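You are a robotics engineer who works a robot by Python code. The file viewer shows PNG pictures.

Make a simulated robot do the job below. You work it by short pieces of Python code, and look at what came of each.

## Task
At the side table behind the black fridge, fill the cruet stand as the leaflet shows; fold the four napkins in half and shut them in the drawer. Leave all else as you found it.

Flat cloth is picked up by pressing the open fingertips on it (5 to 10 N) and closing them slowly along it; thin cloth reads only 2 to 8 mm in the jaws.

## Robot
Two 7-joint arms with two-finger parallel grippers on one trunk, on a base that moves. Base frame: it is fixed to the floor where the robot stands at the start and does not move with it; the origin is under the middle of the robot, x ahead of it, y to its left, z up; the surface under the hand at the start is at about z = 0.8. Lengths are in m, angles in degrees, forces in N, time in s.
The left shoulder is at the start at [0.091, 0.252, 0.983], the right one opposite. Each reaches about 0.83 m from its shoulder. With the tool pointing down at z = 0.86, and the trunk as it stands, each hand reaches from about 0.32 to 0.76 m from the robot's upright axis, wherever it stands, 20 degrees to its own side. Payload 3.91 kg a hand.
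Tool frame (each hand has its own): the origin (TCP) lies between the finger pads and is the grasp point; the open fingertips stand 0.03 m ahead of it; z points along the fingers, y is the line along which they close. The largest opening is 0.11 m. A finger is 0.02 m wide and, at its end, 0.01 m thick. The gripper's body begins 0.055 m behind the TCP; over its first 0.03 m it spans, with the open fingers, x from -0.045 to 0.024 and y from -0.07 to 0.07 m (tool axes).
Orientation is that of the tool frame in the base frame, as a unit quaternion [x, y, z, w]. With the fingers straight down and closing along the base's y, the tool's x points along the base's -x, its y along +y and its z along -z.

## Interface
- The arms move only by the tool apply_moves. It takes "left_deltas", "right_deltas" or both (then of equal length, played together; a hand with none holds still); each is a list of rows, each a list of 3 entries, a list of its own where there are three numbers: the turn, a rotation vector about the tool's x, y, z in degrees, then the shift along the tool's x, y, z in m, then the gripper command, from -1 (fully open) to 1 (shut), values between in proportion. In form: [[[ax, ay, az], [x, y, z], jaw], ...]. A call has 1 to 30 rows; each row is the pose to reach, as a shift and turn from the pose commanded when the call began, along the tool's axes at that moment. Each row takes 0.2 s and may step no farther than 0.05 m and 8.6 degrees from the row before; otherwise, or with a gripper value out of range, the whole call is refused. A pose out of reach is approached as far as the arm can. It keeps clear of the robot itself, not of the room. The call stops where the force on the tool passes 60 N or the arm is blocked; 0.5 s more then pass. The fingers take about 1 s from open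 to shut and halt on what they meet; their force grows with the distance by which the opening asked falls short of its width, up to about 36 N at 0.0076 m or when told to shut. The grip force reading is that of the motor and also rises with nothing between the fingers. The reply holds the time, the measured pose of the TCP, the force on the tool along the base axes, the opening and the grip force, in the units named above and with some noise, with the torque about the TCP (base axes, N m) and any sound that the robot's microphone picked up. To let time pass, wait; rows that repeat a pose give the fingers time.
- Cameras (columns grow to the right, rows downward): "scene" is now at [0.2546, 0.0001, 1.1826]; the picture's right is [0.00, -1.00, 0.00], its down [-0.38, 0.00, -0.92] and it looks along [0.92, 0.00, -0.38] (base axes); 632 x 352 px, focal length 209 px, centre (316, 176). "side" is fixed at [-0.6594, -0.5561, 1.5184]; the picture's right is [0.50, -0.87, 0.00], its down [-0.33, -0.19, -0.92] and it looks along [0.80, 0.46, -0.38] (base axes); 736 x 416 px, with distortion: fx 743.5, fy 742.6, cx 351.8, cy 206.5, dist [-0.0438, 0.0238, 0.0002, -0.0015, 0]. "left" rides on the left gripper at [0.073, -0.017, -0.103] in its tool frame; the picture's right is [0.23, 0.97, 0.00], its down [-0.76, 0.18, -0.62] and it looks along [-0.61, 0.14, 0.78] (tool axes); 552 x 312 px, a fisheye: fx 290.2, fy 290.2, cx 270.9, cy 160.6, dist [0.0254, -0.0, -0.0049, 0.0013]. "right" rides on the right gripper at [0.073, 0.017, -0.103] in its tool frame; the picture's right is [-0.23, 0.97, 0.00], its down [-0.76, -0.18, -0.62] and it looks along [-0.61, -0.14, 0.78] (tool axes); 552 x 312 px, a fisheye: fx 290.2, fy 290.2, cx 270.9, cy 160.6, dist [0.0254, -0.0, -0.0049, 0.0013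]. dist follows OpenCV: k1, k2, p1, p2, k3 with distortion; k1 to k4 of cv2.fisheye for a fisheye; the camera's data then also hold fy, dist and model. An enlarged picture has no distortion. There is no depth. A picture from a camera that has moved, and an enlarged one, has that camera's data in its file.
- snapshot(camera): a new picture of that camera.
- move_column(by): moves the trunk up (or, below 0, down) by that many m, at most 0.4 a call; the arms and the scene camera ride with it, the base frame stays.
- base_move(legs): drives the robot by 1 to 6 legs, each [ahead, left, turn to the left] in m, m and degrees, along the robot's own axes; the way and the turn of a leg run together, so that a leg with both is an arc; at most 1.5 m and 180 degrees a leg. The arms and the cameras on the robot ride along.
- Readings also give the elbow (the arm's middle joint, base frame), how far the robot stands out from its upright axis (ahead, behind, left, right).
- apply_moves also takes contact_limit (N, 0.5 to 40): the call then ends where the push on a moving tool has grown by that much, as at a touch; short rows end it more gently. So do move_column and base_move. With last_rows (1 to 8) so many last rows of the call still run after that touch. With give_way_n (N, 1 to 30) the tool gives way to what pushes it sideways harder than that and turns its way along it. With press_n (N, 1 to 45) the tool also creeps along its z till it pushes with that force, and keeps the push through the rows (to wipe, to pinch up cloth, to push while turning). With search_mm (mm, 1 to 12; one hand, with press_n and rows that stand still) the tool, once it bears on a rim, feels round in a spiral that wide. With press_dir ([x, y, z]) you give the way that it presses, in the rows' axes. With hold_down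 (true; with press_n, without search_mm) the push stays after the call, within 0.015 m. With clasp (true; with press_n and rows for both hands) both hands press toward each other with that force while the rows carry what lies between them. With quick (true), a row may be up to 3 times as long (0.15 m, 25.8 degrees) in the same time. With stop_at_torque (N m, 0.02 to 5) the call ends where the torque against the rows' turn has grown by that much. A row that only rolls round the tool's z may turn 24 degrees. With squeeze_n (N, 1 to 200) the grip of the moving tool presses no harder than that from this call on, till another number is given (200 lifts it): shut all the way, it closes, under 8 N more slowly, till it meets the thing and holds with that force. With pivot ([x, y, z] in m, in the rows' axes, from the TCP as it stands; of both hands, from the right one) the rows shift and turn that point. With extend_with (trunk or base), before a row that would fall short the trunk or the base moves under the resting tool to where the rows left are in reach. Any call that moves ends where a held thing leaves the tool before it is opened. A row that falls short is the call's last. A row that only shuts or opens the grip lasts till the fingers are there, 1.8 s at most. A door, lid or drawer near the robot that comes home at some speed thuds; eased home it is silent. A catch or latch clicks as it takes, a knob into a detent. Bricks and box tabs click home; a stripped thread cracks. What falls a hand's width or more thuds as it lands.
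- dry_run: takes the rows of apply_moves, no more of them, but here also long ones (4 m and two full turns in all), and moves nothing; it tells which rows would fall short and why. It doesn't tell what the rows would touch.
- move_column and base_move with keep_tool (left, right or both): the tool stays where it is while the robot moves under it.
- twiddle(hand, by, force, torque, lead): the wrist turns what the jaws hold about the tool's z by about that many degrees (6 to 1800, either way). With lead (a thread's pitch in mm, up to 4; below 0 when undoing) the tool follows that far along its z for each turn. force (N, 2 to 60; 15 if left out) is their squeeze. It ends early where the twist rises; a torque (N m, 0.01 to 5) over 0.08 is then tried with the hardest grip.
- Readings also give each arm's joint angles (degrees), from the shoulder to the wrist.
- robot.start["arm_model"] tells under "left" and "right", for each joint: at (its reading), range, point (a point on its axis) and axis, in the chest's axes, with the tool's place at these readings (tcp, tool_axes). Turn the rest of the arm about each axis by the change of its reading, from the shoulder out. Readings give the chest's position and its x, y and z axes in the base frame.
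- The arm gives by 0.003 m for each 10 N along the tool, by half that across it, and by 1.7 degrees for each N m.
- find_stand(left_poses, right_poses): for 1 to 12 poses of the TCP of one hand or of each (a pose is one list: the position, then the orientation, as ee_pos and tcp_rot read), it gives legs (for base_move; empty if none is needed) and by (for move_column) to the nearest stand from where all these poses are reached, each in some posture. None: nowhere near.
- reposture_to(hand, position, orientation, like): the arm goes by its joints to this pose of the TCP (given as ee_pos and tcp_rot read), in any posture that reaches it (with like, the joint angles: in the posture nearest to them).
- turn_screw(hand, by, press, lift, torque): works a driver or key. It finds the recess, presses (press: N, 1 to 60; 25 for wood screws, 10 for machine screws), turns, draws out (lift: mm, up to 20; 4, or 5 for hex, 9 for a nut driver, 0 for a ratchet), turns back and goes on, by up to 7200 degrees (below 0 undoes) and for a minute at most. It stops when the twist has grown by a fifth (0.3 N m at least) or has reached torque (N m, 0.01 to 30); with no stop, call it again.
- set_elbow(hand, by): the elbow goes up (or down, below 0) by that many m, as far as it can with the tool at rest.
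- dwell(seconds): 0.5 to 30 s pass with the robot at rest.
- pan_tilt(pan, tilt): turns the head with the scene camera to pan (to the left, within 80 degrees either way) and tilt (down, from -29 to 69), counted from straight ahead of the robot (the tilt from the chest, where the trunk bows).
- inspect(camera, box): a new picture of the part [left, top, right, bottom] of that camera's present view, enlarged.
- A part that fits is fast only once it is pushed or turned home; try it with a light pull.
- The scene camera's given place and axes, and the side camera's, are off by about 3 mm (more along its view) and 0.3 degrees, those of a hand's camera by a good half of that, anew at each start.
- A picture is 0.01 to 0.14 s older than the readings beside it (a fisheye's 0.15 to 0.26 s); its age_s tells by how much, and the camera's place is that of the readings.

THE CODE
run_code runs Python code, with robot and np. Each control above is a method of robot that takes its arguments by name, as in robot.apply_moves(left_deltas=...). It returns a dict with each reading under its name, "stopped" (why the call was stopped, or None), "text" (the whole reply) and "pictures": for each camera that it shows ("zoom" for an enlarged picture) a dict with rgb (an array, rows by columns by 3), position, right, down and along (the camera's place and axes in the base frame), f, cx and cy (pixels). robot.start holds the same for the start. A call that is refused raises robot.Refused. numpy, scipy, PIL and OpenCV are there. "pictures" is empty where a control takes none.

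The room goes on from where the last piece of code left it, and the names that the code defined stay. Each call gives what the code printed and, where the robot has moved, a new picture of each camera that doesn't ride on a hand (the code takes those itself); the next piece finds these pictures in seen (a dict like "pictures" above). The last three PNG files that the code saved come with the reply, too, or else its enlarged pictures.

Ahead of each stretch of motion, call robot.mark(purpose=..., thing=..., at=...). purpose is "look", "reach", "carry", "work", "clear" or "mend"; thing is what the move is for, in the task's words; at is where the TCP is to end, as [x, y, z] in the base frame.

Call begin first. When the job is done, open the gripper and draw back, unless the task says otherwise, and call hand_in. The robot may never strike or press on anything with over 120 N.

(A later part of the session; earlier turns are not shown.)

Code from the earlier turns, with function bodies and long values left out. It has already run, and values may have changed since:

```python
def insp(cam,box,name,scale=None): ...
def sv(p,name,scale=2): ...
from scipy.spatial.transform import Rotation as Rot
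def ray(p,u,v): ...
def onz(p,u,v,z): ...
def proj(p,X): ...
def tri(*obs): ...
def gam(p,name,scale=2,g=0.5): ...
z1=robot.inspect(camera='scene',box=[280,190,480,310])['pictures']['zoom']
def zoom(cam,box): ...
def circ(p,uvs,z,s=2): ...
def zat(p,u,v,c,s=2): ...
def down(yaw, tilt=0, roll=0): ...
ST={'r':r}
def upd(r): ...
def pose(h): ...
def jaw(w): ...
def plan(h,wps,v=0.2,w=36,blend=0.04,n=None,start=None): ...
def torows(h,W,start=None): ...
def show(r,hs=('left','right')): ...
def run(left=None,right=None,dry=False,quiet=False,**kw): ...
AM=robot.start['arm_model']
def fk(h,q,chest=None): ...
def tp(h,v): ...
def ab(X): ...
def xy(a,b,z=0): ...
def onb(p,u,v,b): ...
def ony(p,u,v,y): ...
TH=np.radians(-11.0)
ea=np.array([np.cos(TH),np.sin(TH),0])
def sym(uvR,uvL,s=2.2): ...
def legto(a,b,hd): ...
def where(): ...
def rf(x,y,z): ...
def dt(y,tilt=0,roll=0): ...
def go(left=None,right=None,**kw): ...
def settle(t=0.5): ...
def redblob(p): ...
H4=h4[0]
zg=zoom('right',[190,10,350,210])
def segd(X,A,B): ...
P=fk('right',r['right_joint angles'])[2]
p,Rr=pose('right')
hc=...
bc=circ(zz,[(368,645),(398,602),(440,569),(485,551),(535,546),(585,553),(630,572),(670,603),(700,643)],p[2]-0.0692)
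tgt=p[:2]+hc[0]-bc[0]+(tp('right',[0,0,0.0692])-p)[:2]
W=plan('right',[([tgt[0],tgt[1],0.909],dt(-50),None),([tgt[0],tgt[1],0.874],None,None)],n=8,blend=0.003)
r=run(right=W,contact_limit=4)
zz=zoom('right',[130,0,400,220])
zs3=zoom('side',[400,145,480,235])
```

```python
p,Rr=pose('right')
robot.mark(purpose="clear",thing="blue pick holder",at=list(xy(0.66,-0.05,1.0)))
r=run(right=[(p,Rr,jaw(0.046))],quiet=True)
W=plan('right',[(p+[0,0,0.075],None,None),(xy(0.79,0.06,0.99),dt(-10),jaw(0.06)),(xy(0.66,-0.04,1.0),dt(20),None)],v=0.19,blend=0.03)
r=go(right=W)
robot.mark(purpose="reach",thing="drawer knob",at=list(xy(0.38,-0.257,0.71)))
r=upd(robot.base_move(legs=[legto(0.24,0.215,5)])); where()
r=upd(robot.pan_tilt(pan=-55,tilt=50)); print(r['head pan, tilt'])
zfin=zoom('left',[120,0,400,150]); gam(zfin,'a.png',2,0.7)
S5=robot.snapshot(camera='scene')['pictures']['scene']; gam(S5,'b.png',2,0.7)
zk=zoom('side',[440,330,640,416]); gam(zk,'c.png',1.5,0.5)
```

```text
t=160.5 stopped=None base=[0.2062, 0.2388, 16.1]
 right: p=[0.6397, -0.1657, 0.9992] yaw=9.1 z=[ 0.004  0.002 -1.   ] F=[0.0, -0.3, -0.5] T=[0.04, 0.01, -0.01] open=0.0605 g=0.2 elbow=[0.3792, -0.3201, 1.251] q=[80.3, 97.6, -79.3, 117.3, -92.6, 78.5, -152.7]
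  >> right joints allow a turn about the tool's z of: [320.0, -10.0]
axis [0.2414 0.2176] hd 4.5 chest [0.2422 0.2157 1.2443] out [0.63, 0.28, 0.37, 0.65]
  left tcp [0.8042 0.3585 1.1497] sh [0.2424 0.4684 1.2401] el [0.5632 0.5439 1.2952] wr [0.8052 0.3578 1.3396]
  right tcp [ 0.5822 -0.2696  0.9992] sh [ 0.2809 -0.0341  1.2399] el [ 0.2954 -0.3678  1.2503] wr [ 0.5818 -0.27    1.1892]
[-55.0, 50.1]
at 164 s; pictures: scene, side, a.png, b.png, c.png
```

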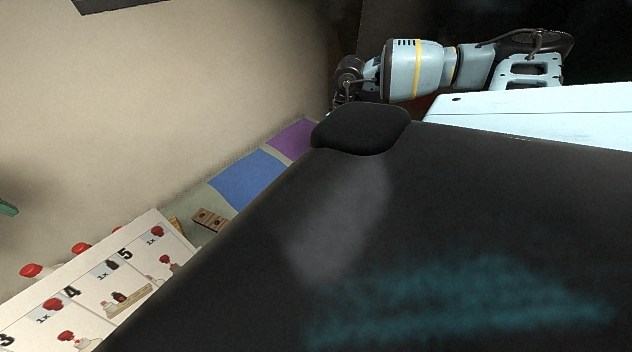

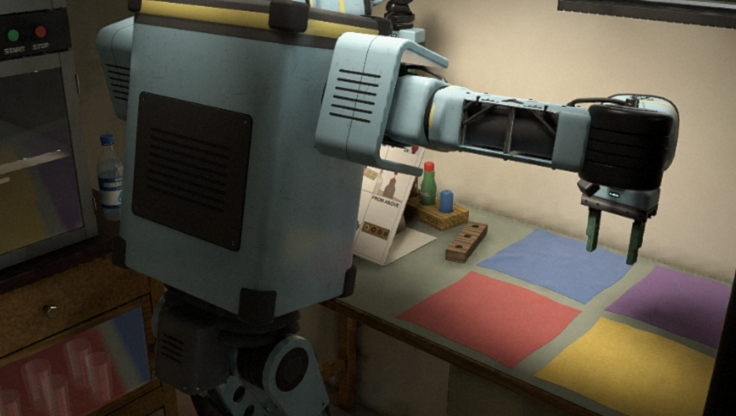

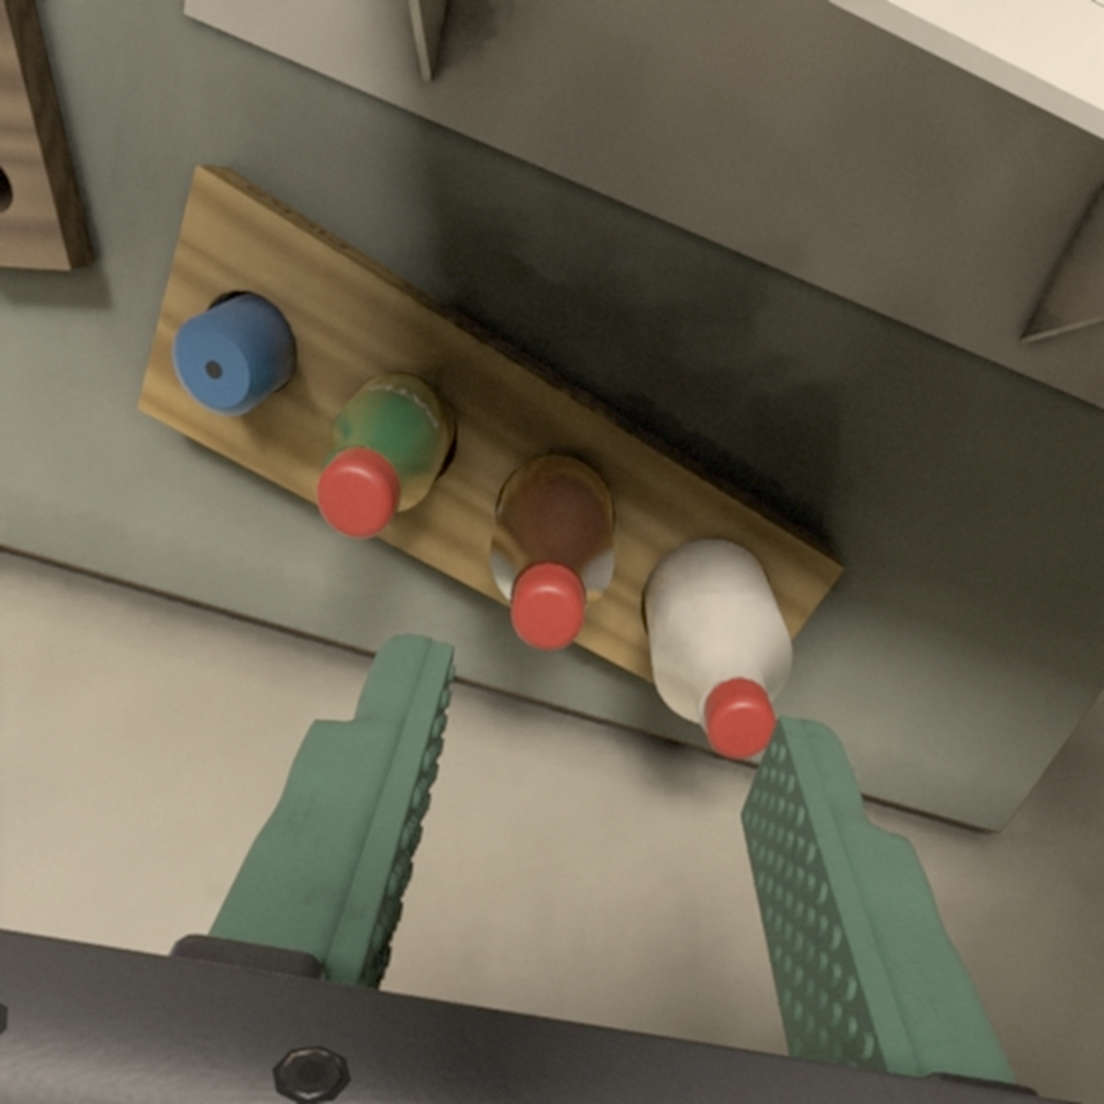

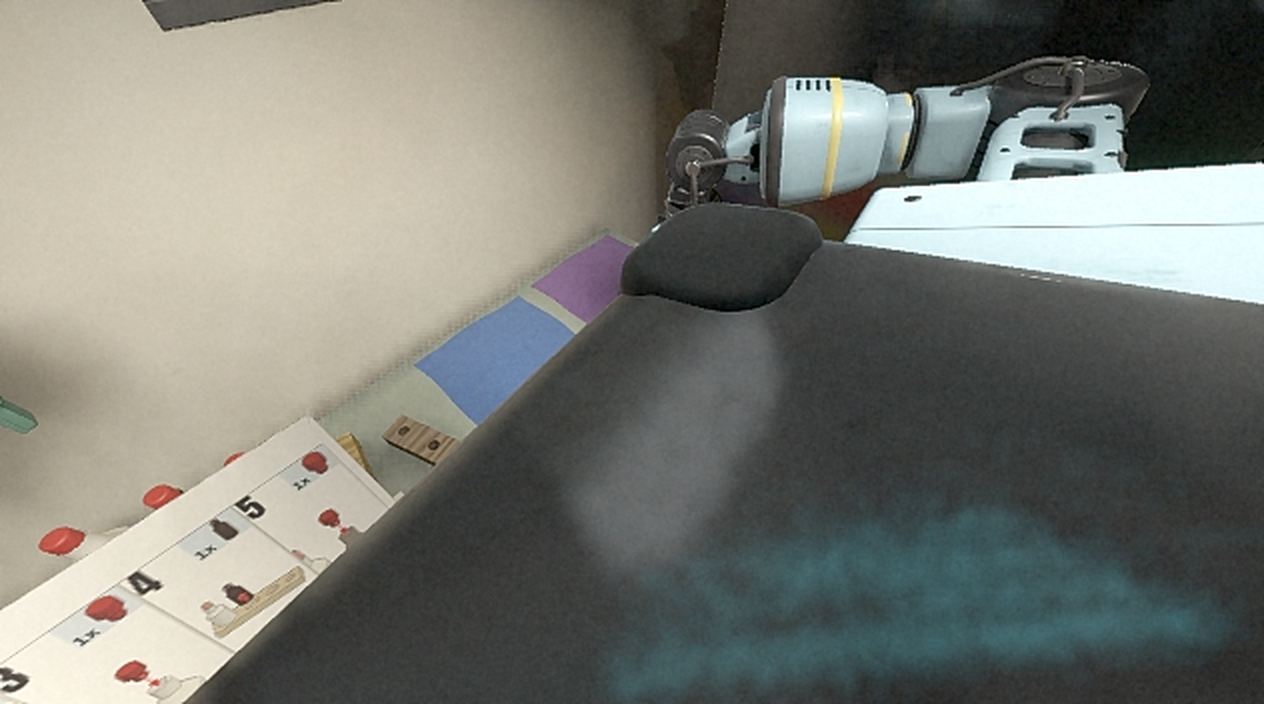

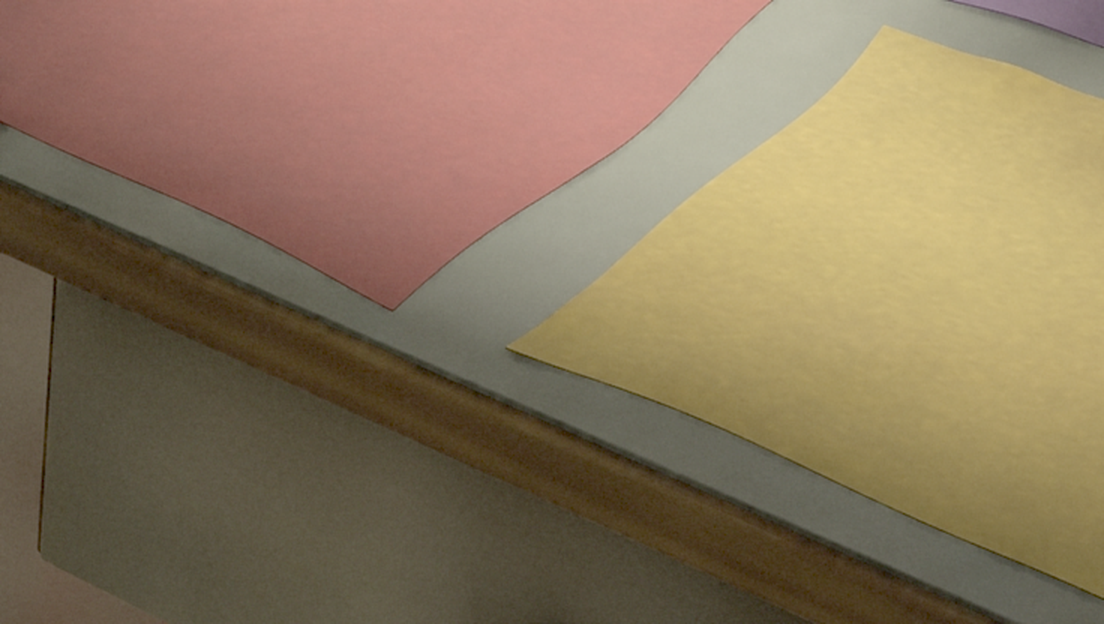

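```python
from scipy.optimize import least_squares
def simarm(h,W,q0=None):
    """rough guess of the joint path by damped least squares"""
    q=np.array(q0 if q0 is not None else ST['r'][h+'_joint angles'],float); rg=np.array(AM[h]['range']); out=[]
    for p,rr,_ in W:
        qp=q.copy()
        def f(x):
            t,Rt,_=fk(h,x); return np.r_[(t-p)*1000,(Rot.from_matrix(Rt)*rr.inv()).as_rotvec()*300,(x-qp)*0.02]
        o=least_squares(f,np.clip(q,rg[:,0]+1e-3,rg[:,1]-1e-3),bounds=(rg[:,0],rg[:,1])); q=o.x
        out.append((q.copy(),np.abs(o.fun[:6]).max(),ab(fk(h,q)[2][3])))
    return out
def dry(left=None,right=None):
    run(left=left,right=right,dry=True)
for nm,r1,r2,r3 in [('A',dt(0,10),dt(0,35),dt(0,55)),('B',dt(-80,0),dt(-150,-25),dt(-180,-55)),('C',dt(-60,0),dt(-90,0,-35),dt(-90,0,-70))]:
    W=plan('right',[(xy(0.42,-0.27,0.95),r1,None),(xy(0.31,-0.26,0.85),r2,None),(xy(0.32,-0.257,0.745),r3,None),(xy(0.375,-0.257,0.712),r3,None),(xy(0.08,-0.257,0.712),r3,None)],v=0.2)
    print(nm,len(W),r3.apply([0,0,1])@ea); dry(right=W)
    o=simarm('right',W)
    for k in range(0,len(o),4): print('  ',o[k][0].round(0),round(o[k][1],1),o[k][2].round(2))
```

```text
A 22 0.8191520442889918
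right hand would fall short: row 9, 10, 11, 12, 13, 14, 15, 16, 17, 18, 19, 20, 21, 22 (row 9: joint 2, 3 at its end (1 is at the shoulder); short by 0.009 m and 2.0 degrees; another posture of the arm reaches the last pose; with extend_with the robot looks for a place from which the rows are in reach)
   [  80.  101.  -81.  120.  -94.   75. -153.] 0.0 [ 0.28 -0.37  1.26]
   [  77.  127. -103.  139. -112.   47. -156.] 0.0 [ 0.14 -0.33  1.31]
   [  95.  147. -147.  127. -139.    5. -172.] 6.5 [ 0.03 -0.25  1.25]
   [ 102.  143. -147.  118. -164.   -6. -145.] 122.8 [ 0.04 -0.27  1.22]
   [  93.  147. -147.  114. -164.  -16. -147.] 140.0 [ 0.03 -0.25  1.26]
   [  82.  147. -147.  108. -164.  -27. -146.] 159.9 [ 0.03 -0.25  1.31]
B 38 0.8191520442889918
every row is in reach
   [  80.   99.  -80.  118.  -93.   78. -149.] 0.0 [ 0.29 -0.37  1.25]
   [  78.  107.  -85.  127.  -95.   71. -122.] 0.0 [ 0.24 -0.36  1.27]
   [  77.  116.  -92.  134. -100.   64.  -94.] 0.0 [ 0.2  -0.35  1.29]
   [  78.  124. -104.  136. -103.   54.  -73.] 0.0 [ 0.15 -0.34  1.3 ]
   [  83.  132. -120.  133. -101.   38.  -62.] 0.0 [ 0.11 -0.31  1.29]
   [  90.  140. -136.  127.  -93.   26.  -58.] 0.0 [ 0.06 -0.28  1.27]
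   [ 104.  147. -147.  116.  -57.   18.  -88.] 24.7 [ 0.03 -0.25  1.21]
   [ 116.  147. -147.  106.  -46.   21.  -89.] 81.8 [ 0.04 -0.25  1.15]
   [ 106.  147. -147.   99.  -25.   30. -110.] 96.3 [ 0.03 -0.25  1.2 ]
   [ 151.  147. -147.    2.  -39.   98. -144.] 113.3 [ 0.14 -0.24  1.02]
C 31 0.9396926207859084
right hand would fall short: row 16, 17, 18, 19, 20, 21, 22, 23, 24, 25, 26, 27, 28, 29, 30 (row 16: joint 2, 3 at its end (1 is at the shoulder); short by 0.032 m and 11.0 degrees; another posture of the arm reaches the last pose; with extend_with the robot looks for a place from which the rows are in reach)
   [  80.   99.  -80.  119.  -93.   78. -149.] 0.0 [ 0.29 -0.37  1.25]
   [  78.  111.  -87.  129.  -97.   69. -123.] 0.0 [ 0.23 -0.36  1.28]
   [  77.  122.  -99.  137. -105.   57.  -99.] 0.0 [ 0.16 -0.34  1.3 ]
   [  89.  141. -131.  136. -125.   28.  -92.] 0.0 [ 0.06 -0.28  1.28]
   [  98.  147. -147.  122.  -50.    5. -172.] 24.3 [ 0.02 -0.25  1.23]
   [ 116.  147. -147.  110.  -50.   15. -172.] 102.2 [ 0.04 -0.25  1.15]
   [ 113.  147. -147.  107.  -49.   19. -172.] 132.8 [ 0.04 -0.25  1.17]
   [ 103.  147. -147.  104.  -47.   23. -172.] 190.1 [ 0.03 -0.25  1.21]
at 164 s; pictures: scene, side
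```

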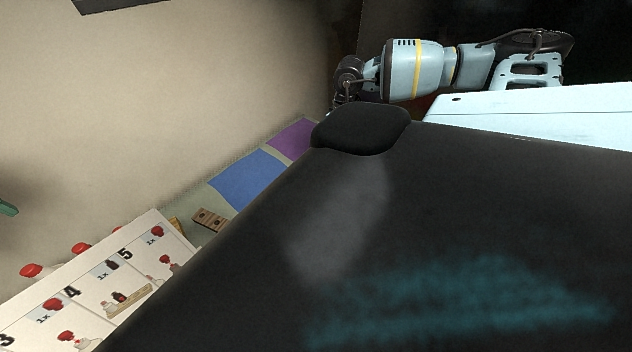

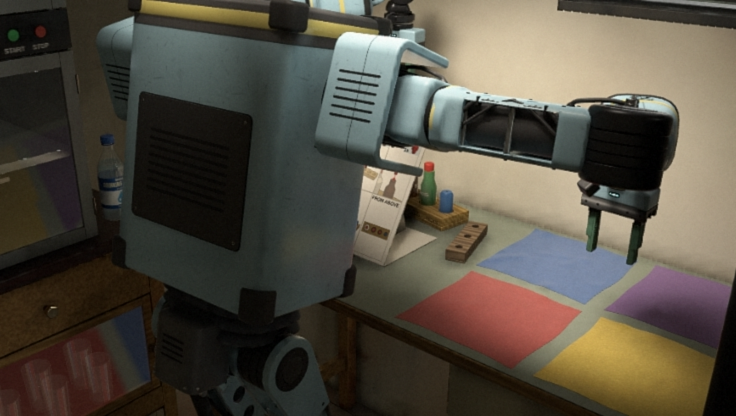

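```python
def chest_at(a,b,hd,dz=0):
    x0=0.0038-0.0716*dz/0.249*1.0; pit=np.radians(12.7-24*dz/0.249)
    Rz=Rot.from_euler('z',hd+np.degrees(TH),degrees=True)
    return xy(a,b,0)+Rz.apply([x0,0,1.2435+dz]),(Rz*Rot.from_euler('y',pit)).as_matrix()
def ik(h,p,rr,chest,q0,wq=0.02):
    rg=np.array(AM[h]['range'],float); q0=np.array(q0,float)
    def f(x):
        t,Rt,_=fk(h,x,chest); return np.r_[(t-p)*1000,(Rot.from_matrix(Rt)*rr.inv()).as_rotvec()*300,(x-q0)*wq]
    o=least_squares(f,np.clip(q0,rg[:,0]+1e-3,rg[:,1]-1e-3),bounds=(rg[:,0],rg[:,1]))
    return o.x,np.abs(o.fun[:6]).max()
def best(h,p,rr,chest,n=10):
    rg=np.array(AM[h]['range'],float); rs=np.random.RandomState(0); res=[]
    for i in range(n):
        q0=np.array([rs.uniform(-20,90),rs.uniform(10,70),rs.uniform(-90,90),80,rs.uniform(-120,120),rs.uniform(-80,80),rs.uniform(-120,120)])
        q,e=ik(h,p,rr,chest,q0)
        if e<0.5: res.append((min((q-rg[:,0]).min(),(rg[:,1]-q).min()),q))
    res.sort(key=lambda t:-t[0]); return res
for st in [(0.24,0.215,5),(0.2,0.19,-25)]:
    ch=chest_at(*st); print(st)
    for nm,p,rr in [('knobA',xy(0.375,-0.257,0.712),dt(0,55)),('pulledA',xy(0.08,-0.257,0.712),dt(0,55)),('knobB',xy(0.375,-0.257,0.712),dt(180,-55)),('pulledB',xy(0.08,-0.257,0.712),dt(180,-55)),('over',xy(0.3,-0.257,0.9),dt(-90)),('in',xy(0.2,-0.257,0.69),dt(-90))]:
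        res=best('right',p,rr,ch,8)
        print('  ',nm,[(int(m),q.round(0).astype(int).tolist()) for m,q in res[:3]])
```

```text
(0.24, 0.215, 5)
   knobA [(41, [-24, 69, -57, 95, 96, 61, -25]), (18, [-48, 21, 18, 95, -12, 18, 40]), (16, [-50, 26, 13, 95, 12, 18, 20])]
   pulledA [(25, [-40, 44, -68, 55, 78, 90, -6]), (19, [-47, -2, 51, 55, -44, 74, 42]), (15, [-27, -8, 95, 55, 93, -94, -129])]
   knobB [(44, [-22, 70, -61, 95, -83, -62, -25]), (41, [13, 71, -105, 95, -73, -74, -22]), (36, [-29, 68, -50, 95, -86, -58, -25])]
   pulledB [(20, [-33, 45, -82, 55, -92, -95, -7]), (17, [-30, 45, -88, 55, -88, -97, -7]), (16, [-36, -7, 75, 55, -68, 84, -131])]
   over [(2, [-43, 6, 60, 142, 50, -103, 67]), (2, [-34, 2, 64, 142, 45, -110, 60]), (2, [125, 44, 124, 142, 123, 48, 82])]
   in [(17, [-49, 3, 37, 107, 40, -58, 54]), (14, [-52, 7, 33, 107, 41, -55, 59]), (14, [-25, 80, -66, 107, 150, 28, 28])]
(0.2, 0.19, -25)
   knobA [(49, [-5, 48, -28, 94, 7, -2, 30]), (49, [-5, 48, -28, 94, 13, -2, 23]), (49, [13, 59, -58, 94, 105, 16, -55])]
   pulledA [(50, [-15, 73, -69, 87, 68, 56, -17]), (22, [-25, -1, 55, 87, 91, -75, -109]), (17, [-48, 32, 14, 87, -30, 38, 46])]
   knobB [(48, [-12, 26, 0, 94, -106, 25, -60]), (37, [51, 61, -110, 94, -70, -35, -41]), (34, [-4, 48, -29, 94, -6, -2, -137])]
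   pulledB [(45, [10, 74, -101, 87, -103, -64, -20]), (29, [-34, 6, 43, 87, -77, 64, -110]), (22, [-26, 0, 54, 87, 92, -74, 71])]
   over [(12, [-40, 116, 12, 132, 70, -48, 130]), (12, [47, 81, -62, 132, 65, -75, 117]), (12, [3, 56, -5, 132, 54, -101, 102])]
   in [(35, [27, 72, -77, 108, 39, -45, 121]), (35, [-19, 28, 6, 108, 27, -77, 69]), (35, [-18, 24, 9, 108, 25, -79, 65])]
at 164 s; pictures: none, as the robot has not moved
```

```python
r=upd(robot.base_move(legs=[legto(0.2,0.19,-25)],keep_tool='right')); show(r); where()
for nm,r1,r2,r3 in [('A',dt(0,10),dt(0,35),dt(0,55)),('B',dt(-80,0),dt(-150,-25),dt(-180,-55)),('C',dt(-60,0),dt(-90,0,-35),dt(-90,0,-75))]:
    W=plan('right',[(xy(0.42,-0.27,0.93),r1,None),(xy(0.32,-0.26,0.84),r2,None),(xy(0.32,-0.257,0.745),r3,None),(xy(0.375,-0.257,0.712),r3,None),(xy(0.08,-0.257,0.712),r3,None)],v=0.2)
    print(nm,len(W)); dry(right=W)
    o=simarm('right',W)
    for k in list(range(0,len(o),5))+[-1]: print('  ',o[k][0].round(0),round(o[k][1],1),o[k][2].round(2))
```

```text
t=169.2 stopped=None base=[0.2323, 0.1469, -35.7]
 left: p=[0.7531, -0.1099, 1.1496] yaw=-35.7 z=[-0.002  0.007 -1.   ] F=[-0.8, 0.6, 0.3] T=[-0.09, -0.11, 0.0] open=0.0498 g=0.1 elbow=[0.6881, 0.1879, 1.295] q=[111.7, 13.8, -88.5, 60.7, 96.2, -98.0, 47.6]
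 right: p=[0.5218, -0.3754, 0.9988] yaw=-13.7 z=[ 0.  0. -1.] F=[-0.4, 0.1, -0.3] T=[-0.02, -0.04, -0.01] open=0.0605 g=0.0 elbow=[0.2129, -0.3788, 1.1831] q=[89.0, 38.4, -77.9, 81.8, -100.8, 92.1, -160.1]
axis [0.2    0.1885] hd -24.7 chest [0.1998 0.1865 1.2452] out [0.63, 0.28, 0.37, 0.51]
  left tcp [0.7602 0.0358 1.1496] sh [0.3235 0.4069 1.241 ] el [0.6402 0.3154 1.2958] wr [0.7609 0.035  1.3402]
  right tcp [ 0.5838 -0.2689  0.9988] sh [ 0.1115 -0.0503  1.2409] el [ 0.282  -0.3319  1.1829] wr [ 0.5841 -0.269   1.189 ]
A 22
every row is in reach
   [  88.   42.  -78.   87. -101.   91. -159.] 0.0 [ 0.26 -0.34  1.18]
   [  70.   74.  -82.  124. -118.   62. -150.] 0.0 [ 0.07 -0.38  1.18]
   [ -22.   56.  -15.  111. -164.   11. -156.] 0.0 [-0.08 -0.26  1.07]
   [ -25.   50.  -16.   97. -164.   -8. -163.] 0.0 [-0.09 -0.23  1.05]
   [ -49.   50.   -6.   89. -164.  -33. -167.] 0.0 [-0.15 -0.2   1.11]
   [ -50.   50.   -5.   88. -164.  -35. -167.] 0.0 [-0.16 -0.2   1.11]
B 38
every row is in reach
   [  88.   40.  -78.   84. -101.   92. -156.] 0.0 [ 0.28 -0.34  1.18]
   [  82.   51.  -77.  100. -103.   89. -117.] 0.0 [ 0.21 -0.36  1.17]
   [  74.   62.  -76.  113. -106.   84.  -79.] 0.0 [ 0.14 -0.37  1.16]
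   [  63.   74.  -75.  118. -105.   65.  -51.] 0.0 [ 0.07 -0.37  1.17]
   [  51.   83.  -79.  121. -110.   37.  -22.] 0.0 [ 0.02 -0.37  1.19]
   [ -13.   68.  -27.  112. -164.    9.   28.] 0.0 [-0.05 -0.31  1.11]
   [ -17.   49.  -21.   97. -164.   -3.   18.] 0.0 [-0.07 -0.24  1.03]
   [ -47.   50.   -6.   91. -164.  -29.   14.] 0.0 [-0.15 -0.21  1.1 ]
   [ -50.   50.   -5.   88. -164.  -35.   13.] 0.0 [-0.16 -0.2   1.11]
C 31
every row is in reach
   [  88.   40.  -78.   84. -101.   92. -156.] 0.0 [ 0.27 -0.34  1.18]
   [  79.   55.  -77.  105. -104.   88. -116.] 0.0 [ 0.18 -0.37  1.16]
   [  65.   74.  -78.  123. -116.   63.  -83.] 0.0 [ 0.07 -0.37  1.17]
   [ -23.   73.  -14.  124. -164.   25.  -50.] 0.0 [-0.06 -0.32  1.14]
   [ -16.   44.  -18.   91. -164.  -24.  -76.] 0.0 [-0.07 -0.21  1.01]
   [ -24.   44.  -18.   81. -162.  -42.  -79.] 0.0 [-0.09 -0.2   1.03]
   [ -37.   45.  -16.   68. -162.  -65.  -79.] 0.0 [-0.13 -0.19  1.06]
   [ -37.   45.  -16.   68. -162.  -65.  -79.] 0.0 [-0.13 -0.19  1.06]
at 169 s; pictures: scene, side
```

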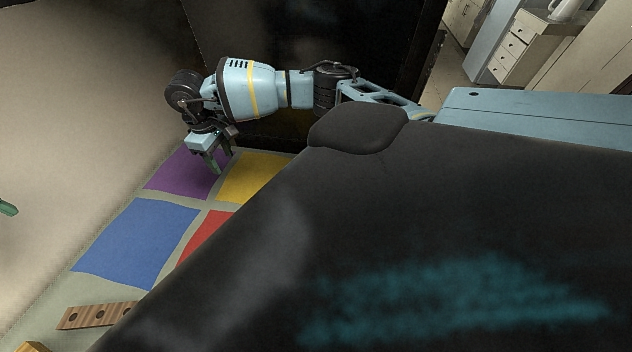

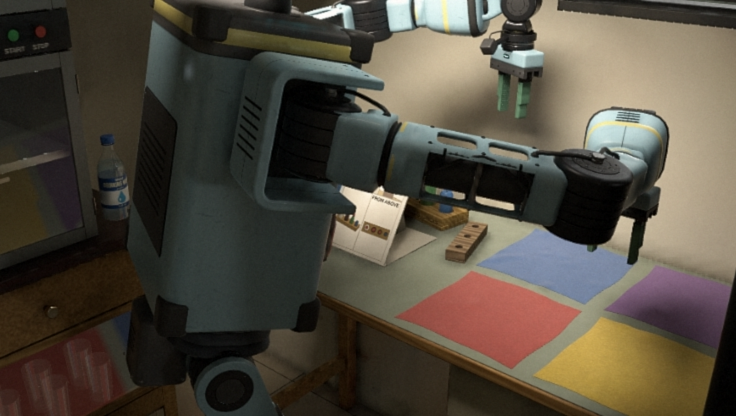

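```python
robot.mark(purpose="reach",thing="drawer knob",at=list(xy(0.375,-0.257,0.712)))
W=plan('right',[(xy(0.42,-0.265,0.92),dt(-80,0),None),(xy(0.32,-0.26,0.83),dt(-145,-28),None),(xy(0.315,-0.257,0.745),dt(-180,-58),jaw(0.065))],v=0.2,w=40)
r=go(right=W); r=settle(); where()
zk=zoom('right',[130,0,410,230]); gam(zk,'a.png',2,0.6)
```

```text
t=175.3 stopped=None base=[0.2323, 0.147, -35.7]
 right: p=[0.2594, -0.3119, 0.7449] yaw=169.0 z=[ 0.833 -0.162 -0.529] F=[1.7, -1.9, 0.8] T=[0.15, 0.23, 0.2] open=0.0633 g=0.1 elbow=[-0.1274, -0.2132, 1.0409] q=[-21.9, 49.7, -14.9, 102.4, -164.9, -3.2, 18.7]
  >> right joints allow a turn about the tool's z of: [210.0, -190.0]
axis [0.2    0.1886] hd -24.7 chest [0.1994 0.1869 1.2452] out [0.63, 0.28, 0.37, 0.58]
  left tcp [0.7601 0.0365 1.1498] sh [0.3231 0.4073 1.241 ] el [0.6398 0.3158 1.296 ] wr [0.7605 0.0353 1.3405]
  right tcp [ 0.3143 -0.2566  0.745 ] sh [ 0.1111 -0.05    1.241 ] el [-0.0841 -0.2342  1.0418] wr [ 0.1535 -0.257   0.8461]
at 176 s; pictures: scene, side, a.png
```

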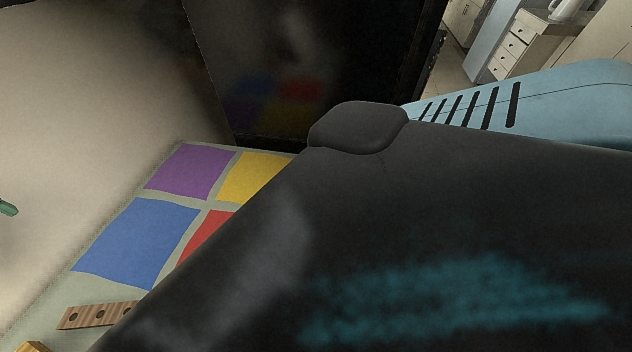

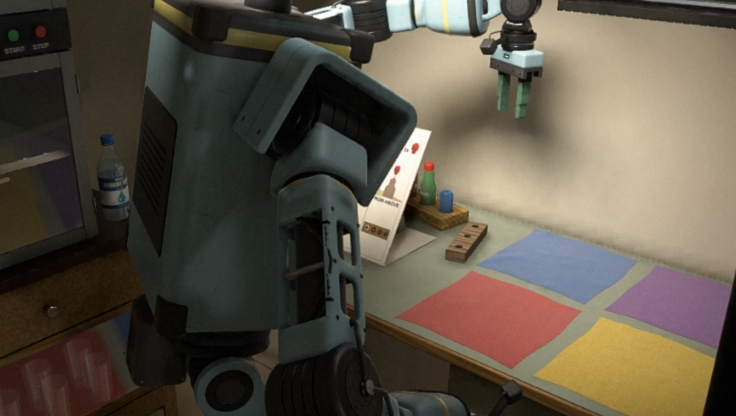

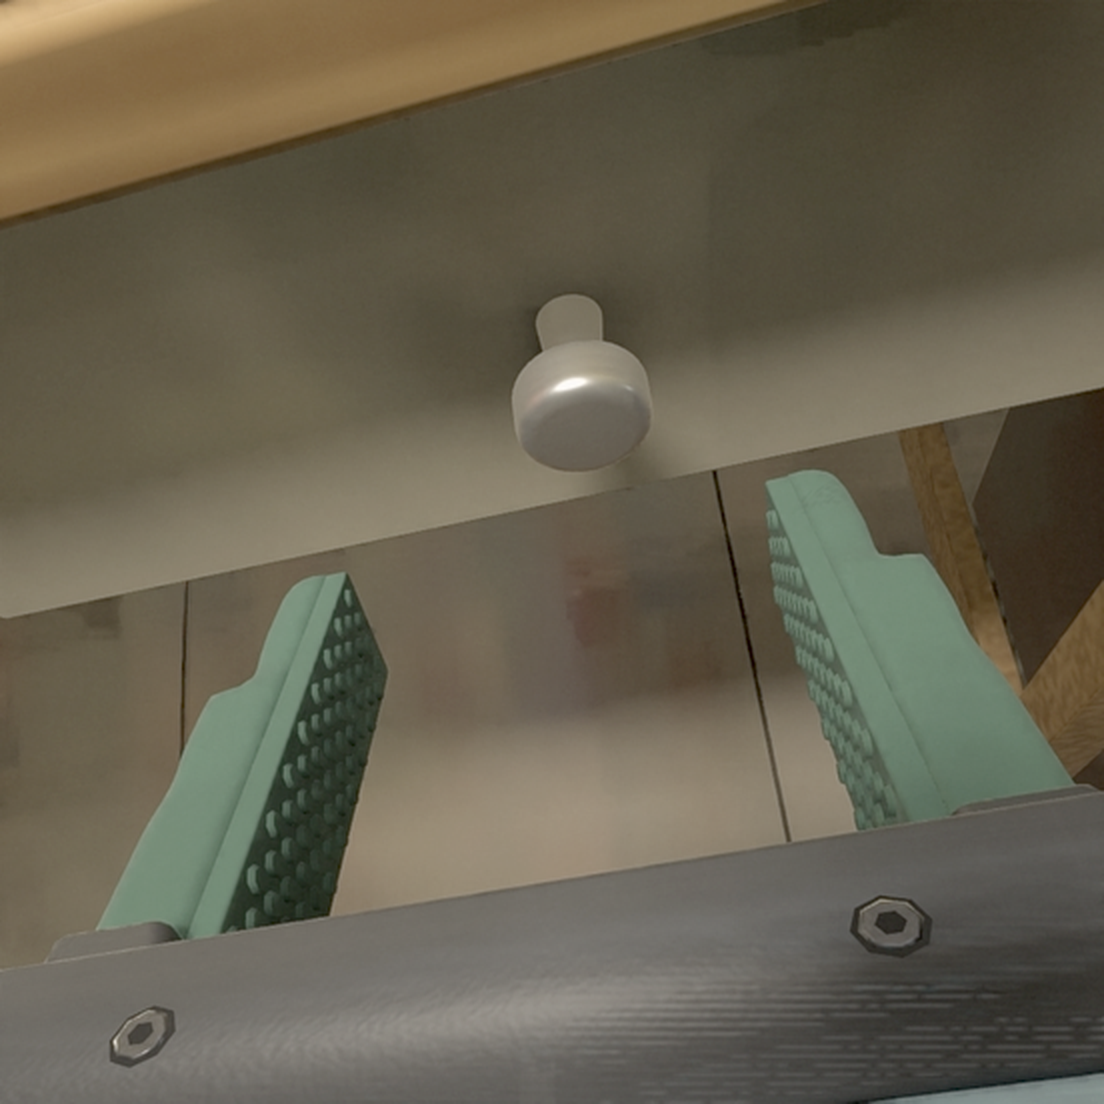

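```python
K,e=tri((zk,583/2,428/2),(z1,652/2,352/2)); print(ab(K),e)
def ona(p,u,v,a):
    o,d=ray(p,u,v); return ab(o+d*(a-o@ea)/(d@ea))
for a in (0.38,0.385,0.39,0.395): print(a,ona(zk,513/2,410/2,a+0.006),ona(zk,652/2,400/2,a+0.006),ona(zk,583/2,428/2,a))
print('stem base',[ona(zk,570/2,322/2,a) for a in (0.41,0.42,0.43)])
print('bottom edge',[ (ona(zk,10/2,617/2,a),ona(zk,1100/2,387/2,a)) for a in (0.415,0.425)])
print('table edge',ab(onz(zk,0,228/2,0.77)),ab(onz(zk,830/2,0,0.77)))
Rk=robot.snapshot(camera='right')['pictures']['right']; gam(Rk,'a.png',2.4,0.6)
```

```text
[ 0.3908 -0.2632  0.6987] [0.0011, 0.0011]
0.38 [ 0.386  -0.2522  0.7161] [ 0.386  -0.2784  0.7099] [ 0.38   -0.2647  0.714 ]
0.385 [ 0.391  -0.2513  0.7101] [ 0.391  -0.2786  0.7036] [ 0.385  -0.2643  0.7076]
0.39 [ 0.396  -0.2504  0.7041] [ 0.396  -0.2787  0.6974] [ 0.39   -0.2639  0.7012]
0.395 [ 0.401  -0.2495  0.6981] [ 0.401  -0.2789  0.6911] [ 0.395  -0.2635  0.6948]
stem base [array([ 0.41  , -0.2652,  0.7091]), array([ 0.42  , -0.2645,  0.6986]), array([ 0.43  , -0.2639,  0.6882])]
bottom edge [(array([ 0.415 , -0.0836,  0.6432]), array([ 0.415 , -0.3917,  0.6396])), (array([ 0.425 , -0.0709,  0.6287]), array([ 0.425 , -0.3995,  0.6248]))]
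table edge [ 0.3953 -0.1865  0.77  ] [ 0.394  -0.3093  0.77  ]
at 176 s; pictures: a.png
```

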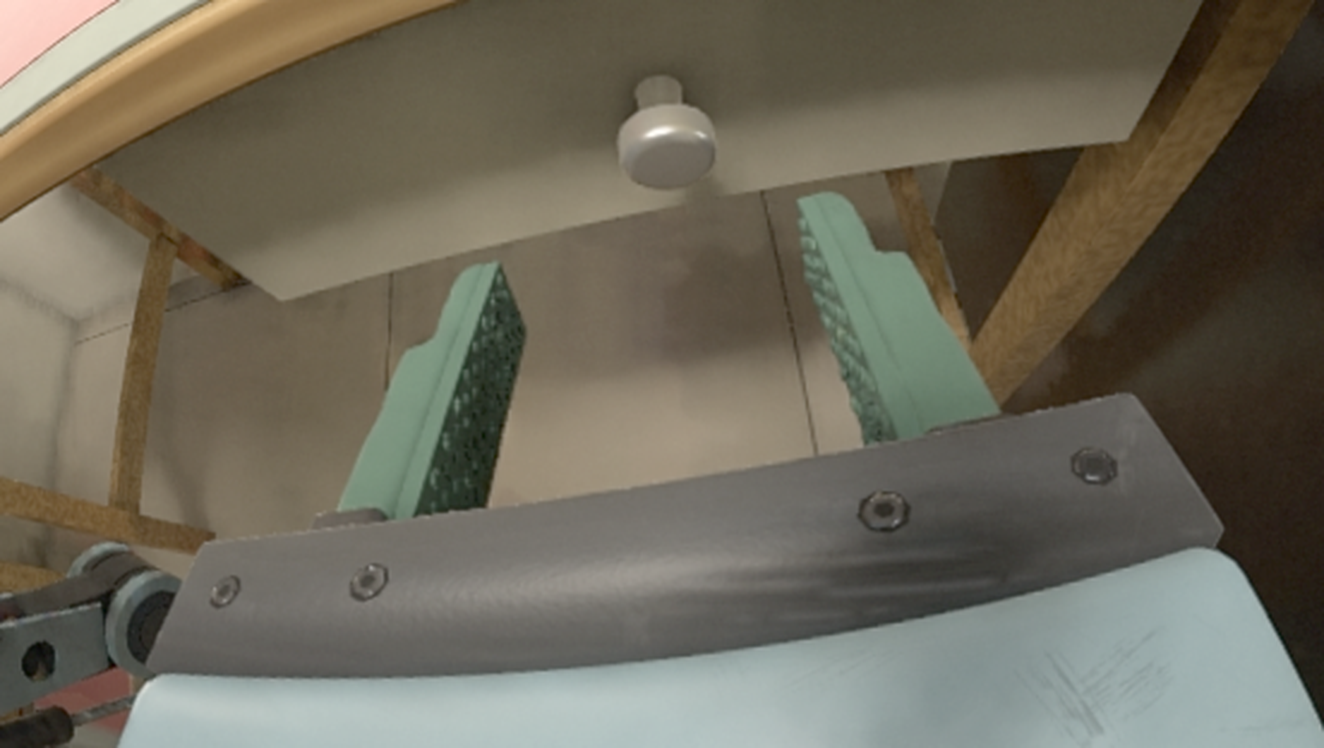

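```python
W=plan('right',[(xy(0.355,-0.2645,0.7255),dt(-180,-58),jaw(0.058)),(xy(0.381,-0.2645,0.7105),dt(-180,-58),jaw(0.046))],v=0.1,blend=0.012)
W+=[(W[-1][0],W[-1][1],1.0)]
r=go(right=W)
zk=zoom('right',[170,20,380,230]); gam(zk,'a.png',1.5,0.6)
assert 0.02<r['right_opening']<0.032
robot.mark(purpose="work",thing="pull the drawer open",at=list(xy(0.1,-0.2645,0.7105)))
p,Rr=pose('right')
W=plan('right',[(p-0.16*ea,None,None)],v=0.09)
r=go(right=W,give_way_n=8); where()
Rk=robot.snapshot(camera='right')['pictures']['right']; gam(Rk,'b.png',2.4,0.6)
```

```text
t=178.0 stopped=None base=[0.2323, 0.1471, -35.7]
 right: p=[0.3247, -0.329, 0.7105] yaw=169.3 z=[ 0.833 -0.153 -0.532] F=[3.4, 3.5, 1.1] T=[0.04, 0.28, 0.05] open=0.0274 g=36.3 elbow=[-0.066, -0.2389, 1.0051] q=[-2.4, 47.3, -30.2, 91.1, -141.6, -2.2, -1.8]
  >> right joints allow a turn about the tool's z of: [210.0, -190.0]
t=180.7 stopped=None base=[0.2323, 0.147, -35.7]
 right: p=[0.1737, -0.2998, 0.7102] yaw=169.3 z=[ 0.835 -0.156 -0.528] F=[15.1, 1.1, 0.8] T=[0.35, 0.12, 0.38] open=0.0274 g=36.2 elbow=[-0.1408, -0.2331, 1.075] q=[-26.7, 57.0, -24.4, 93.5, -138.2, -22.9, -4.2]
  >> right joints allow a turn about the tool's z of: [190.0, -180.0]
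axis [0.2    0.1886] hd -24.7 chest [0.2006 0.1872 1.245 ] out [0.63, 0.28, 0.37, 0.6]
  left tcp [0.7613 0.0367 1.1492] sh [0.3243 0.4076 1.2406] el [0.641  0.3161 1.2953] wr [0.7617 0.0357 1.3397]
  right tcp [ 0.2277 -0.2611  0.7102] sh [ 0.1123 -0.0496  1.2409] el [-0.0925 -0.255   1.0749] wr [ 0.0663 -0.2626  0.8103]
at 181 s; pictures: scene, side, a.png, b.png
```

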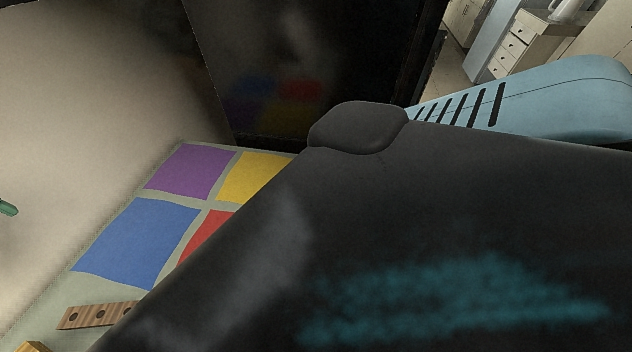

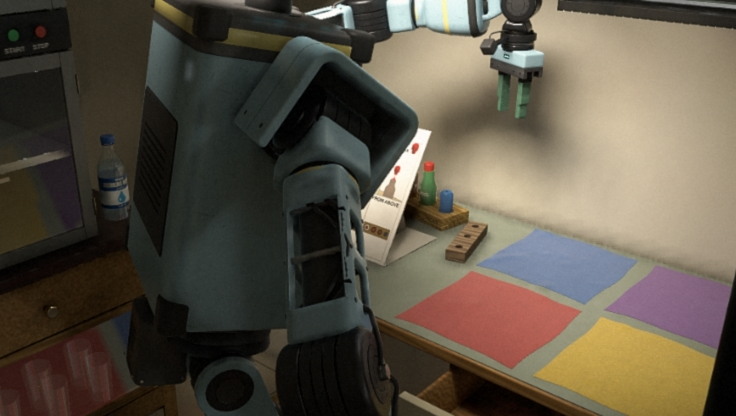

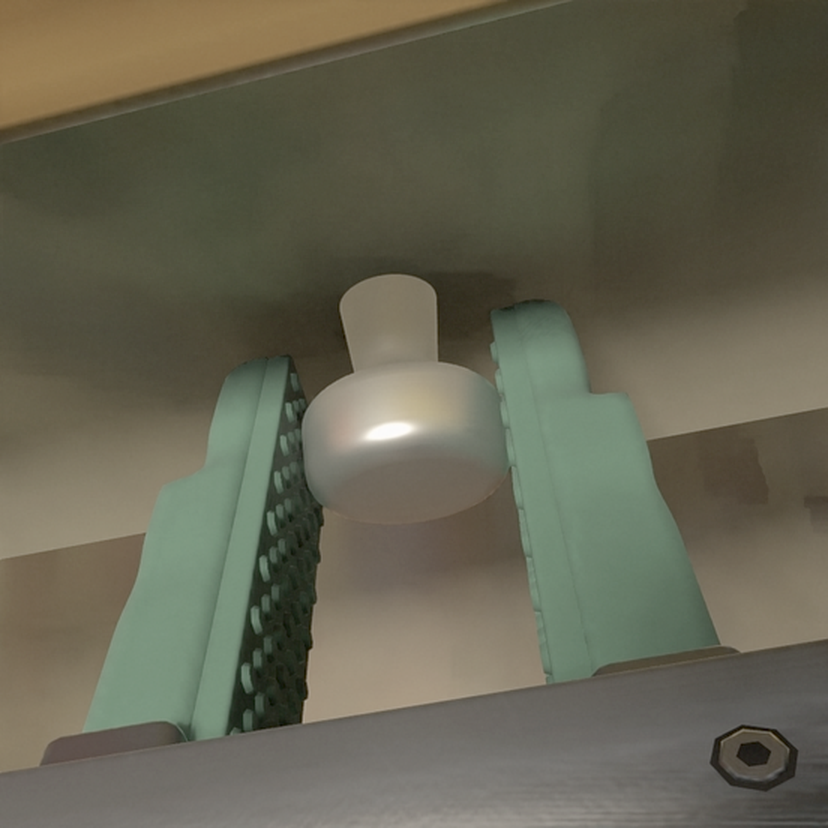

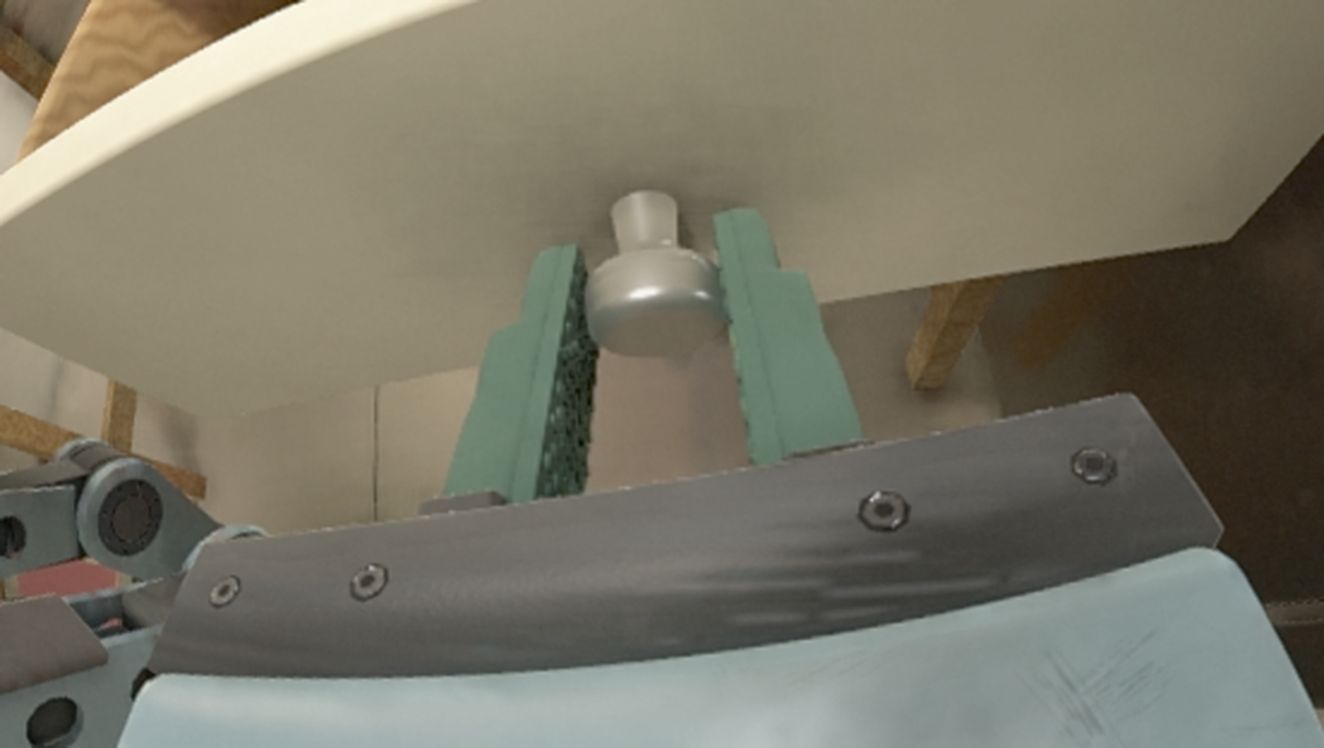

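```python
p,Rr=pose('right')
W=plan('right',[(p-0.175*ea,None,None)],n=14)
r=go(right=W,contact_limit=12); where()
zd=zoom('side',[280,300,620,416]); gam(zd,'a.png',1.7,0.5)
```

```text
t=188.1 stopped=None base=[0.2323, 0.147, -35.7]
 right: p=[0.0027, -0.2666, 0.7099] yaw=169.4 z=[ 0.835 -0.155 -0.527] F=[15.0, -0.7, -0.1] T=[0.24, 0.15, 0.31] open=0.0274 g=36.0 elbow=[-0.173, -0.2201, 1.1181] q=[-43.5, 59.8, -26.2, 80.2, -141.5, -50.4, -1.0]
  >> right joints allow a turn about the tool's z of: [180.0, -180.0]
axis [0.2    0.1886] hd -24.7 chest [0.2001 0.1868 1.2452] out [0.63, 0.28, 0.37, 0.62]
  left tcp [0.761  0.0364 1.1493] sh [0.3238 0.4072 1.2409] el [0.6406 0.3157 1.2953] wr [0.7614 0.0352 1.3389]
  right tcp [ 0.0535 -0.2612  0.7099] sh [ 0.1119 -0.05    1.241 ] el [-0.1267 -0.2491  1.1182] wr [-0.1084 -0.2628  0.8103]
at 188 s; pictures: scene, side, a.png
```

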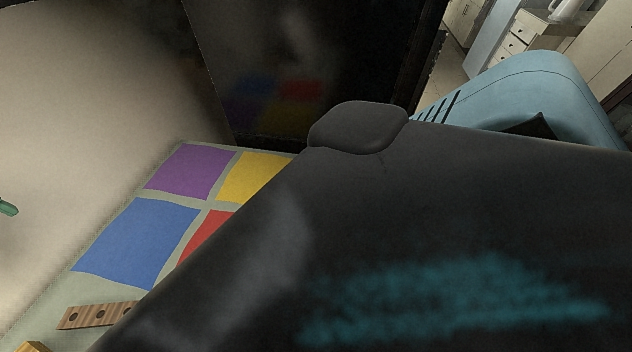

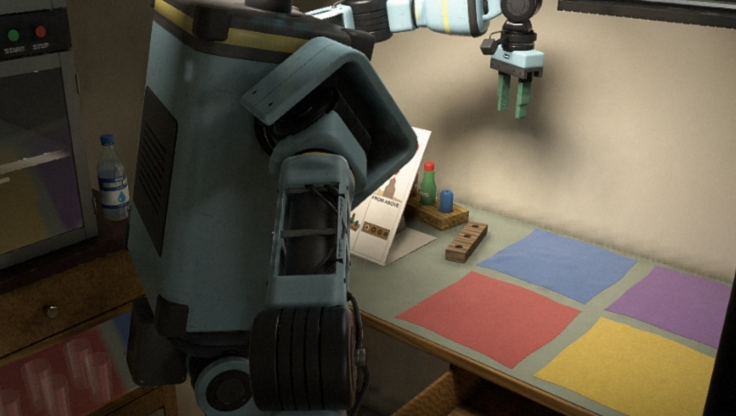

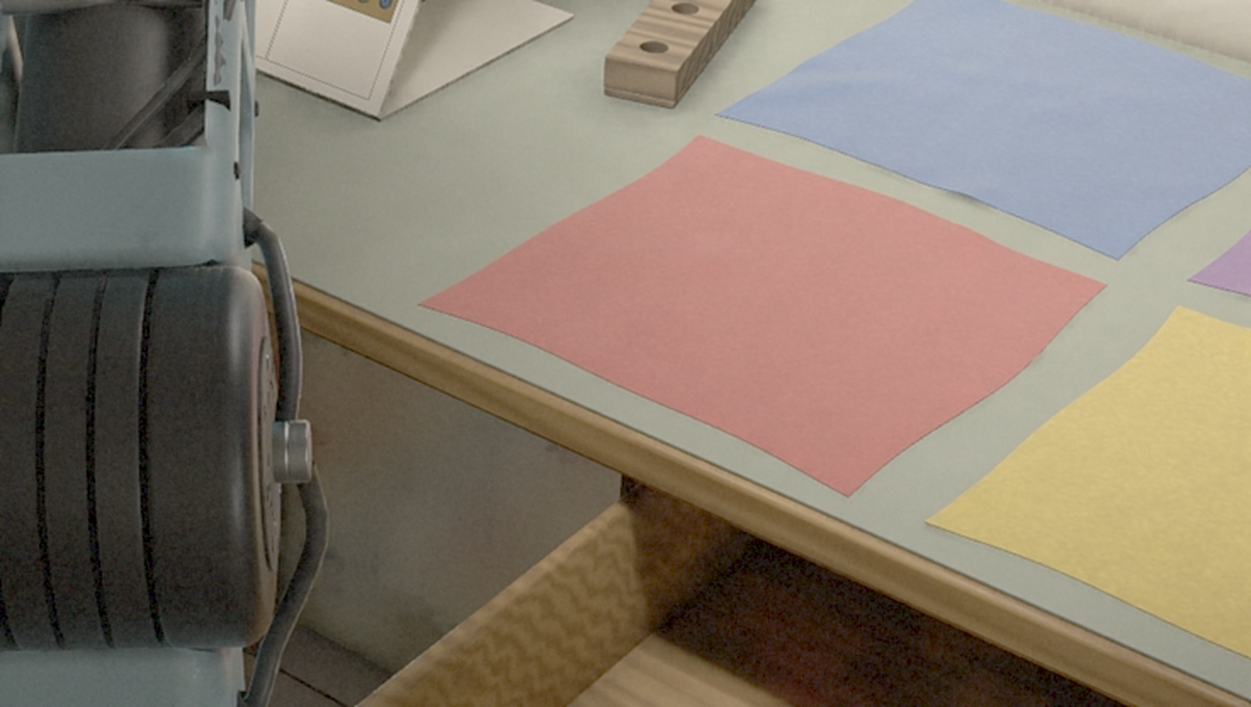

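```python
p,Rr=pose('right')
W1=plan('right',[(p-0.002*ea,Rr,jaw(0.05)),(xy(0.025,-0.262,0.735),Rr,None),(xy(0.06,-0.28,0.83),dt(-175,-40),None),(xy(0.24,-0.28,0.86),dt(-170,0),jaw(0.07))],v=0.18,w=38,blend=0.02)
W2=plan('right',[(xy(0.42,-0.2,0.89),dt(-125,0),None),(xy(0.537,-0.075,0.88),dt(-90,0),None)],v=0.2,w=38,start=W1[-1][:2])
dry(right=W1+W2)
o=simarm('right',W1+W2)
for k in list(range(0,len(o),3))+[-1]: print('  ',k,o[k][0].round(0),round(o[k][1],1),o[k][2].round(2))
print(len(W1))
```

```text
right hand would fall short: row 19, 20, 21, 22, 23, 24, 25 (row 19: joint 2, 7 at its end (1 is at the shoulder); short by 0.027 m and 6.0 degrees; another posture of the arm reaches the last pose; with extend_with the robot looks for a place from which the rows are in reach)
   0 [ -46.   61.  -25.   81. -140.  -52.   -2.] 0.0 [-0.13 -0.25  1.13]
   3 [ -66.   95.  -31.  105. -101.  -60.  -24.] 0.0 [-0.01 -0.36  1.22]
   6 [-57. 125. -39. 127. -71. -53. -33.] 0.0 [ 0.15 -0.38  1.28]
   9 [-51. 147. -25. 132. -35. -26. -41.] 0.0 [ 0.26 -0.33  1.34]
   12 [-47. 147. -14. 130.  13. -15. -86.] 0.0 [ 0.26 -0.33  1.36]
   15 [ -48.  147.    4.  127.   62.  -22. -146.] 0.0 [ 0.27 -0.32  1.36]
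   18 [ -55.  147.   24.  122.   74.  -36. -172.] 9.2 [ 0.29 -0.32  1.33]
   21 [ -66.  147.   41.  124.   58.  -48. -172.] 53.9 [ 0.3  -0.32  1.28]
   24 [ -66.  147.   41.  127.   46.  -43. -172.] 96.4 [ 0.3  -0.32  1.28]
   -1 [ -66.  147.   41.  127.   46.  -43. -172.] 96.4 [ 0.3  -0.32  1.28]
12
at 188 s; pictures: scene, side
```

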